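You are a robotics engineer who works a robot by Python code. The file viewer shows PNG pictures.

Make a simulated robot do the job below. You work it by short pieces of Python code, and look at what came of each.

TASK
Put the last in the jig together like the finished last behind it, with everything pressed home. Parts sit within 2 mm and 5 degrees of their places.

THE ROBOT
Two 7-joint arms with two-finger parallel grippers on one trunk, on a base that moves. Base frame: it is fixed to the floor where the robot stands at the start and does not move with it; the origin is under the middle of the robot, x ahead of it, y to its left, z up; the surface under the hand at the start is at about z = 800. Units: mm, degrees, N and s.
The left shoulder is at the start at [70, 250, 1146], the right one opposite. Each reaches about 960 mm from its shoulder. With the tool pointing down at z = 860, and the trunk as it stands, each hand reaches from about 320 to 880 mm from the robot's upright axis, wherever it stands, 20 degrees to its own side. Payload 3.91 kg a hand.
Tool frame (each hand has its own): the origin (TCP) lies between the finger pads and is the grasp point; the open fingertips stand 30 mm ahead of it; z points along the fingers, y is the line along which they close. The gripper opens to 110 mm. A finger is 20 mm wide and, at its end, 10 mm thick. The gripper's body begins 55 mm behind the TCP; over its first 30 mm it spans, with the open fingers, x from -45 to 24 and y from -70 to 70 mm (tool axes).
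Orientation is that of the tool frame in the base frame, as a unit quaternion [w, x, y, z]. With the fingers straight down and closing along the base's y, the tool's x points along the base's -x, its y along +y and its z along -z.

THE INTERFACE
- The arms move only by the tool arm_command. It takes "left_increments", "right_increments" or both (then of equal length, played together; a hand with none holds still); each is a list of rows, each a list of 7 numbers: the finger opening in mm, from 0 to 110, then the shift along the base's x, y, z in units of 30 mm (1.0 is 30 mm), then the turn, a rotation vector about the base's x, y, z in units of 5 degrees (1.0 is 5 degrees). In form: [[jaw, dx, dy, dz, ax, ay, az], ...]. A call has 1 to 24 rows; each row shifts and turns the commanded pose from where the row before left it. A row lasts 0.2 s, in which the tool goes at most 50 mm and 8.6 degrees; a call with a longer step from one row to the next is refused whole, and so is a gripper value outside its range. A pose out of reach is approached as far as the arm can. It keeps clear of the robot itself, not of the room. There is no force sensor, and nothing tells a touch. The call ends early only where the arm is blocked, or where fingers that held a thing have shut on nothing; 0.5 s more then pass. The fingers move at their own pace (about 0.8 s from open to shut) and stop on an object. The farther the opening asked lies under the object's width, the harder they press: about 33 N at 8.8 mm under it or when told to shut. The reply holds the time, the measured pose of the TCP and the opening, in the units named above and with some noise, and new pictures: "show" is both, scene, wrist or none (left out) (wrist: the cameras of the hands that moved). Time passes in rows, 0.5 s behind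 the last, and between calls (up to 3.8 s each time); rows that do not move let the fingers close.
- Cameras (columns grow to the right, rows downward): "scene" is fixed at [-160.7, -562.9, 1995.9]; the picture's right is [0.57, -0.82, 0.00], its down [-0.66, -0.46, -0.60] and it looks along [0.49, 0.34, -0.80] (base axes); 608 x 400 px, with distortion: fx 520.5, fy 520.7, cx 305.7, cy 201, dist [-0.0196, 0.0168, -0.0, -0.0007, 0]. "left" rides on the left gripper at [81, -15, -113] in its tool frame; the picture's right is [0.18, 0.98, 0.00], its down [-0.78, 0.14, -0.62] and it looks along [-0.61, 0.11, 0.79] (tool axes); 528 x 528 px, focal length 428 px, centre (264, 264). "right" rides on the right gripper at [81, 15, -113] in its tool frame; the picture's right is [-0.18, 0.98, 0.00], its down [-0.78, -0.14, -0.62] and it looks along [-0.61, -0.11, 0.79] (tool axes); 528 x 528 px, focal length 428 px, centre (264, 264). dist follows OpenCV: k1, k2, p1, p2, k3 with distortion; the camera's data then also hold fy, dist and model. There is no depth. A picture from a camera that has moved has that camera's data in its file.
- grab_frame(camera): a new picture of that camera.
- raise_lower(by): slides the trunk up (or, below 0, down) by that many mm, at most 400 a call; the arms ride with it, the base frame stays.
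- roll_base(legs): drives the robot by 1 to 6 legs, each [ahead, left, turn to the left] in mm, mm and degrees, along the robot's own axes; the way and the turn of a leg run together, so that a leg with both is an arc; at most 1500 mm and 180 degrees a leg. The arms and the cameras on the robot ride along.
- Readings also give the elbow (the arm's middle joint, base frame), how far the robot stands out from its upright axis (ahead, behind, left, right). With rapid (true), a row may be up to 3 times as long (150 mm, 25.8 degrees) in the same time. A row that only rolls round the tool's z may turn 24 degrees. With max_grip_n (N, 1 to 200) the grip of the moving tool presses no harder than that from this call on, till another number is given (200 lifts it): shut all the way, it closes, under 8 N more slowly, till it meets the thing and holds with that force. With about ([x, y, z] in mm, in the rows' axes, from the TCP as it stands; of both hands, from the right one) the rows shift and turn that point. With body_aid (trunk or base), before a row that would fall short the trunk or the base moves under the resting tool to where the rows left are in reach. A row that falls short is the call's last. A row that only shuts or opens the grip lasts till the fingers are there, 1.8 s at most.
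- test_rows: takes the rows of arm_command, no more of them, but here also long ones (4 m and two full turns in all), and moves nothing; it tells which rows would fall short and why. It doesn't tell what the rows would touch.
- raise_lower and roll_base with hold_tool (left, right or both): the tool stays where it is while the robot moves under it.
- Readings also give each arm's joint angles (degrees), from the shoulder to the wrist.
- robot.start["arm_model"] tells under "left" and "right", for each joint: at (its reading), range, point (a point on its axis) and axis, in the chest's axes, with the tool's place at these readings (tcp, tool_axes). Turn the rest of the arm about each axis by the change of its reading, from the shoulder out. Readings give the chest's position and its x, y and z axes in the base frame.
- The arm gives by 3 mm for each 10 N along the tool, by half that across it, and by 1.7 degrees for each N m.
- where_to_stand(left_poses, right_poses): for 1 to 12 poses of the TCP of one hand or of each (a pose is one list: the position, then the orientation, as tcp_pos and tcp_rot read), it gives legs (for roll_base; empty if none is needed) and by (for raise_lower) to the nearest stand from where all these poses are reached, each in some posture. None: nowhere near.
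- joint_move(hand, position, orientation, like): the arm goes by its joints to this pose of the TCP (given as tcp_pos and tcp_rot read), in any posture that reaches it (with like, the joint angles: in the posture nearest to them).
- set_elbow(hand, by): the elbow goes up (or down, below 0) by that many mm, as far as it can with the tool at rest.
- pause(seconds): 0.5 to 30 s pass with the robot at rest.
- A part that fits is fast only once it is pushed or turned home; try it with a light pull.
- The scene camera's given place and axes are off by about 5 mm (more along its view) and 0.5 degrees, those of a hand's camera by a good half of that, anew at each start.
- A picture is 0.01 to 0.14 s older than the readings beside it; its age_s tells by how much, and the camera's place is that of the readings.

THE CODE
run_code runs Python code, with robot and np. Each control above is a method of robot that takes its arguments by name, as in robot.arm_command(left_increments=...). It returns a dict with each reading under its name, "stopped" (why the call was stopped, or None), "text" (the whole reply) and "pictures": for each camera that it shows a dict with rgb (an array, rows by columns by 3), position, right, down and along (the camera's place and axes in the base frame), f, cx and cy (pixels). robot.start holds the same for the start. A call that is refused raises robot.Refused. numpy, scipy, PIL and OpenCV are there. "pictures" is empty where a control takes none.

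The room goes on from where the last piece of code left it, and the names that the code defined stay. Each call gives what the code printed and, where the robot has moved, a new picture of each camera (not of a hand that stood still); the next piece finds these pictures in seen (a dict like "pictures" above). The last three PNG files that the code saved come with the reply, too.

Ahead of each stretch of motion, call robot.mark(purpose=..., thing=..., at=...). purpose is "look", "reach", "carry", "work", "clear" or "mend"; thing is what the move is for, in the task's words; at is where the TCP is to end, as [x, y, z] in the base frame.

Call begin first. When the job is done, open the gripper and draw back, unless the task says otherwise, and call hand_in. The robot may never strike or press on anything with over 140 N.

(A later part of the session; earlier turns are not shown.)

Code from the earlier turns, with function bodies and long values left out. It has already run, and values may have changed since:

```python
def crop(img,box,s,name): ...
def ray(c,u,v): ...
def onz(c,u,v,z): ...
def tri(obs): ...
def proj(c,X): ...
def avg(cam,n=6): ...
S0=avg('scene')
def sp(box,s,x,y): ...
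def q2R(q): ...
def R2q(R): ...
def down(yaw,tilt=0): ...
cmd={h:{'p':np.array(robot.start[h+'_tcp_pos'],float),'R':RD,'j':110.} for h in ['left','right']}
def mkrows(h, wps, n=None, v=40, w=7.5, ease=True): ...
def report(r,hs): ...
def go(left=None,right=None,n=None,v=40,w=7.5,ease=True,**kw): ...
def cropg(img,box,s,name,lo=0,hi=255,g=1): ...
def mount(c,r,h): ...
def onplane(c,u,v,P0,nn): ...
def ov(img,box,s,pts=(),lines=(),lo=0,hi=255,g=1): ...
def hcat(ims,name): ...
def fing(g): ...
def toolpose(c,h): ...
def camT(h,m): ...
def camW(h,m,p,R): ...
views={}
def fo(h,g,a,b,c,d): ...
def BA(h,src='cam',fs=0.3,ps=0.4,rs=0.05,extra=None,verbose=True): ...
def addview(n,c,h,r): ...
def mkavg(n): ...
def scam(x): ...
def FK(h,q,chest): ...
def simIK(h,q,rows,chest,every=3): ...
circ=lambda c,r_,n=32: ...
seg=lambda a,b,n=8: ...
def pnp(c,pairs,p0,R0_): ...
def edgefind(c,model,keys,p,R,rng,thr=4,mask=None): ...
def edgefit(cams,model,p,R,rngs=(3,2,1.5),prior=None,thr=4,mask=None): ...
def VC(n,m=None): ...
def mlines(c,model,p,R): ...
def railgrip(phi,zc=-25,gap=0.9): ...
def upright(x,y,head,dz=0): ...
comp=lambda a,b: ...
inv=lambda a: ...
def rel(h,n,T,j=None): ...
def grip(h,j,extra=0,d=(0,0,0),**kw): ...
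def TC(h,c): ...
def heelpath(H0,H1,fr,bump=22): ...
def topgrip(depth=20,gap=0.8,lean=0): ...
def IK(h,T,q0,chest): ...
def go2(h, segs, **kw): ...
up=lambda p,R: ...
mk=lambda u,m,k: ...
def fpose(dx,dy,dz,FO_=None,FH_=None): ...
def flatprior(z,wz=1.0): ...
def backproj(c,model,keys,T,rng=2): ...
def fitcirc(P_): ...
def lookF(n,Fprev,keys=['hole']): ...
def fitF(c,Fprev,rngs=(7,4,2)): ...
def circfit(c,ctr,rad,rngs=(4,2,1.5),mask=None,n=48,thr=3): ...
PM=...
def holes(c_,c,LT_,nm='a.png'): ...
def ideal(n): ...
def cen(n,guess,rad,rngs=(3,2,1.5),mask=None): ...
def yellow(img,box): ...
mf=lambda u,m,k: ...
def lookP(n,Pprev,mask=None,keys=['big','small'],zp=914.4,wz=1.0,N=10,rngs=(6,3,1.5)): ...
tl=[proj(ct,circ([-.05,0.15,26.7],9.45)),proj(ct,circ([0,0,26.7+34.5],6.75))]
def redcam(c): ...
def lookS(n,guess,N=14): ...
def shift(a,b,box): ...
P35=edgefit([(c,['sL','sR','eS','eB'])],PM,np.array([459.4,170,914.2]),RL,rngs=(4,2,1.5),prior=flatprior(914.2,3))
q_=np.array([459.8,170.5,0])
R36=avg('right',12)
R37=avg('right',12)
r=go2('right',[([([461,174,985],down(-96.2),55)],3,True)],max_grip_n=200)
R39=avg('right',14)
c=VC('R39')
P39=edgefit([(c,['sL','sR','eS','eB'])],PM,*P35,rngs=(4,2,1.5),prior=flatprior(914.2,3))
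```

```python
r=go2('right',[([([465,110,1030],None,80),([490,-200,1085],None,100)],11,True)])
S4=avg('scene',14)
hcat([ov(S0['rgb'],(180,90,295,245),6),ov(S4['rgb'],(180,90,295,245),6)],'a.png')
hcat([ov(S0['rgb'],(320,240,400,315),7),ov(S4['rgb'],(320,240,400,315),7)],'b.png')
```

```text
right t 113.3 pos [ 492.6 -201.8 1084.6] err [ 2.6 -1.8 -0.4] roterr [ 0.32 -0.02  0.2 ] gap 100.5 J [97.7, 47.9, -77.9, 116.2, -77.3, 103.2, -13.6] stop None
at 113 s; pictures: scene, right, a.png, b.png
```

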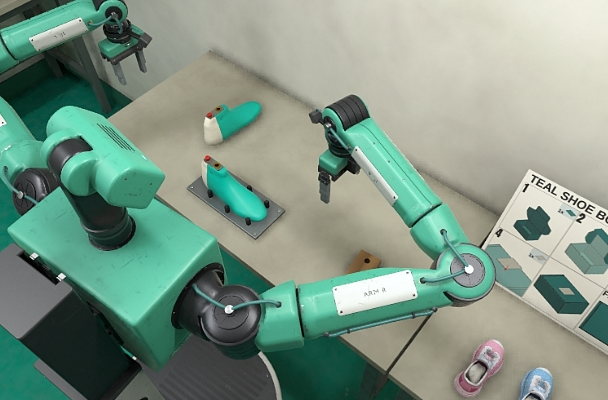

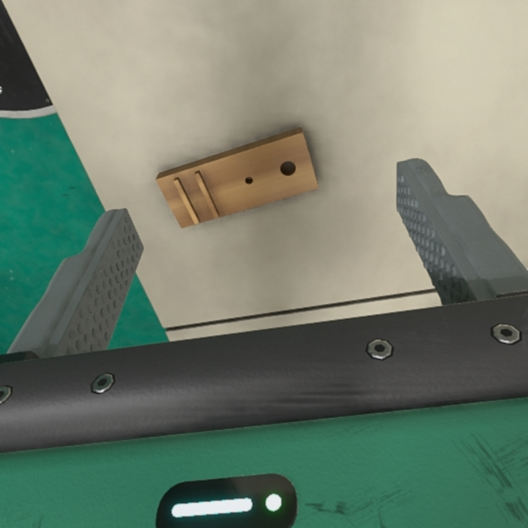

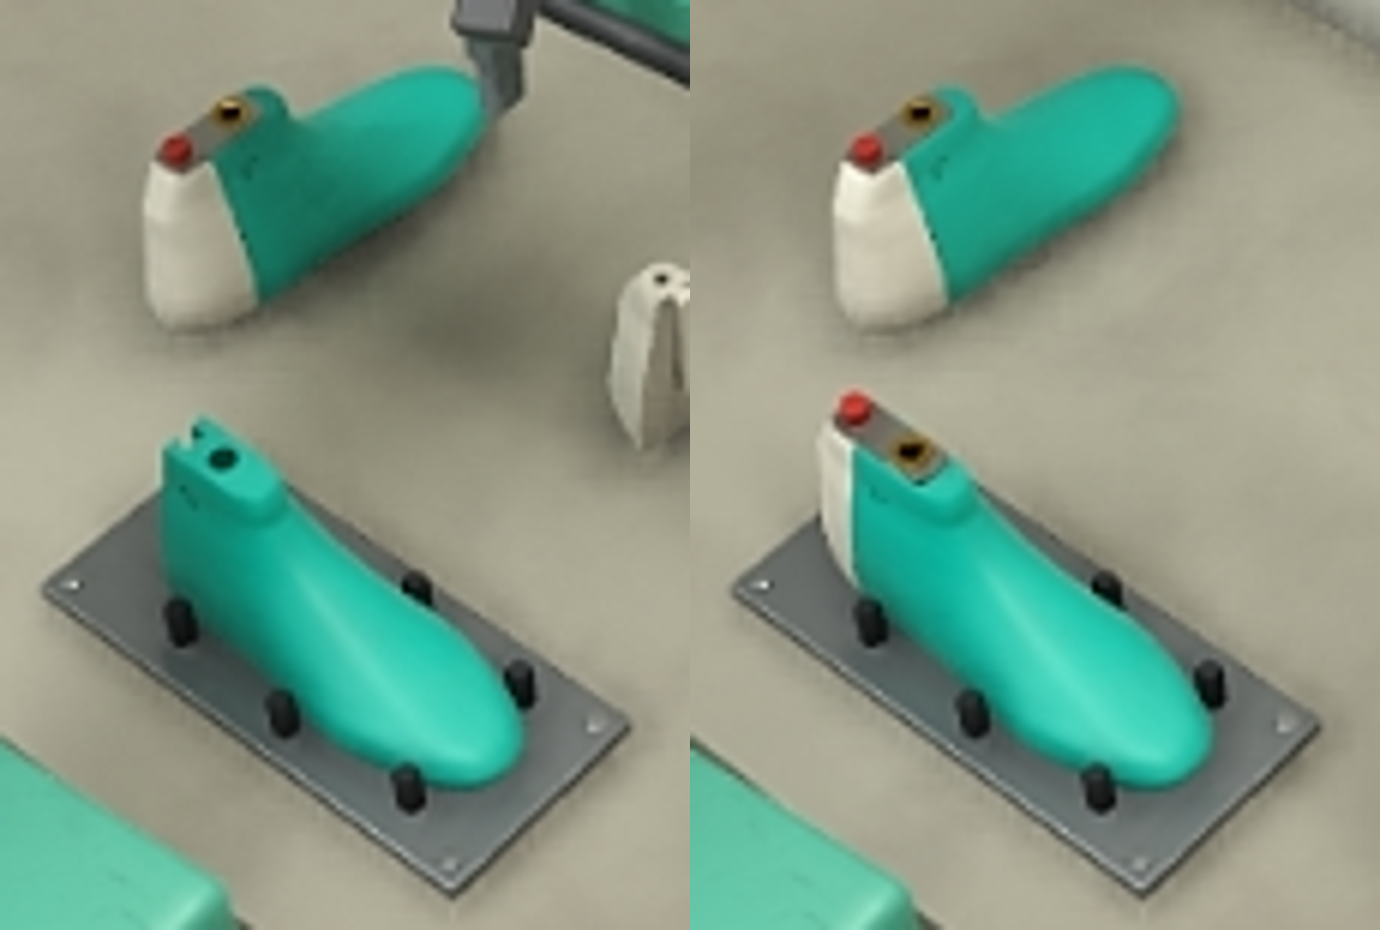

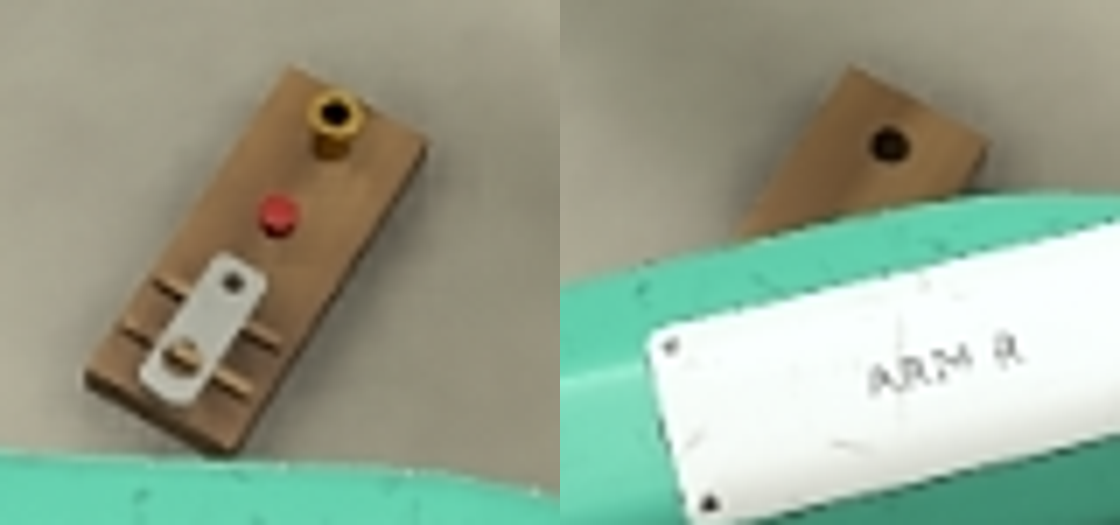

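Request:
hand_in()

```text
Handed in.
```

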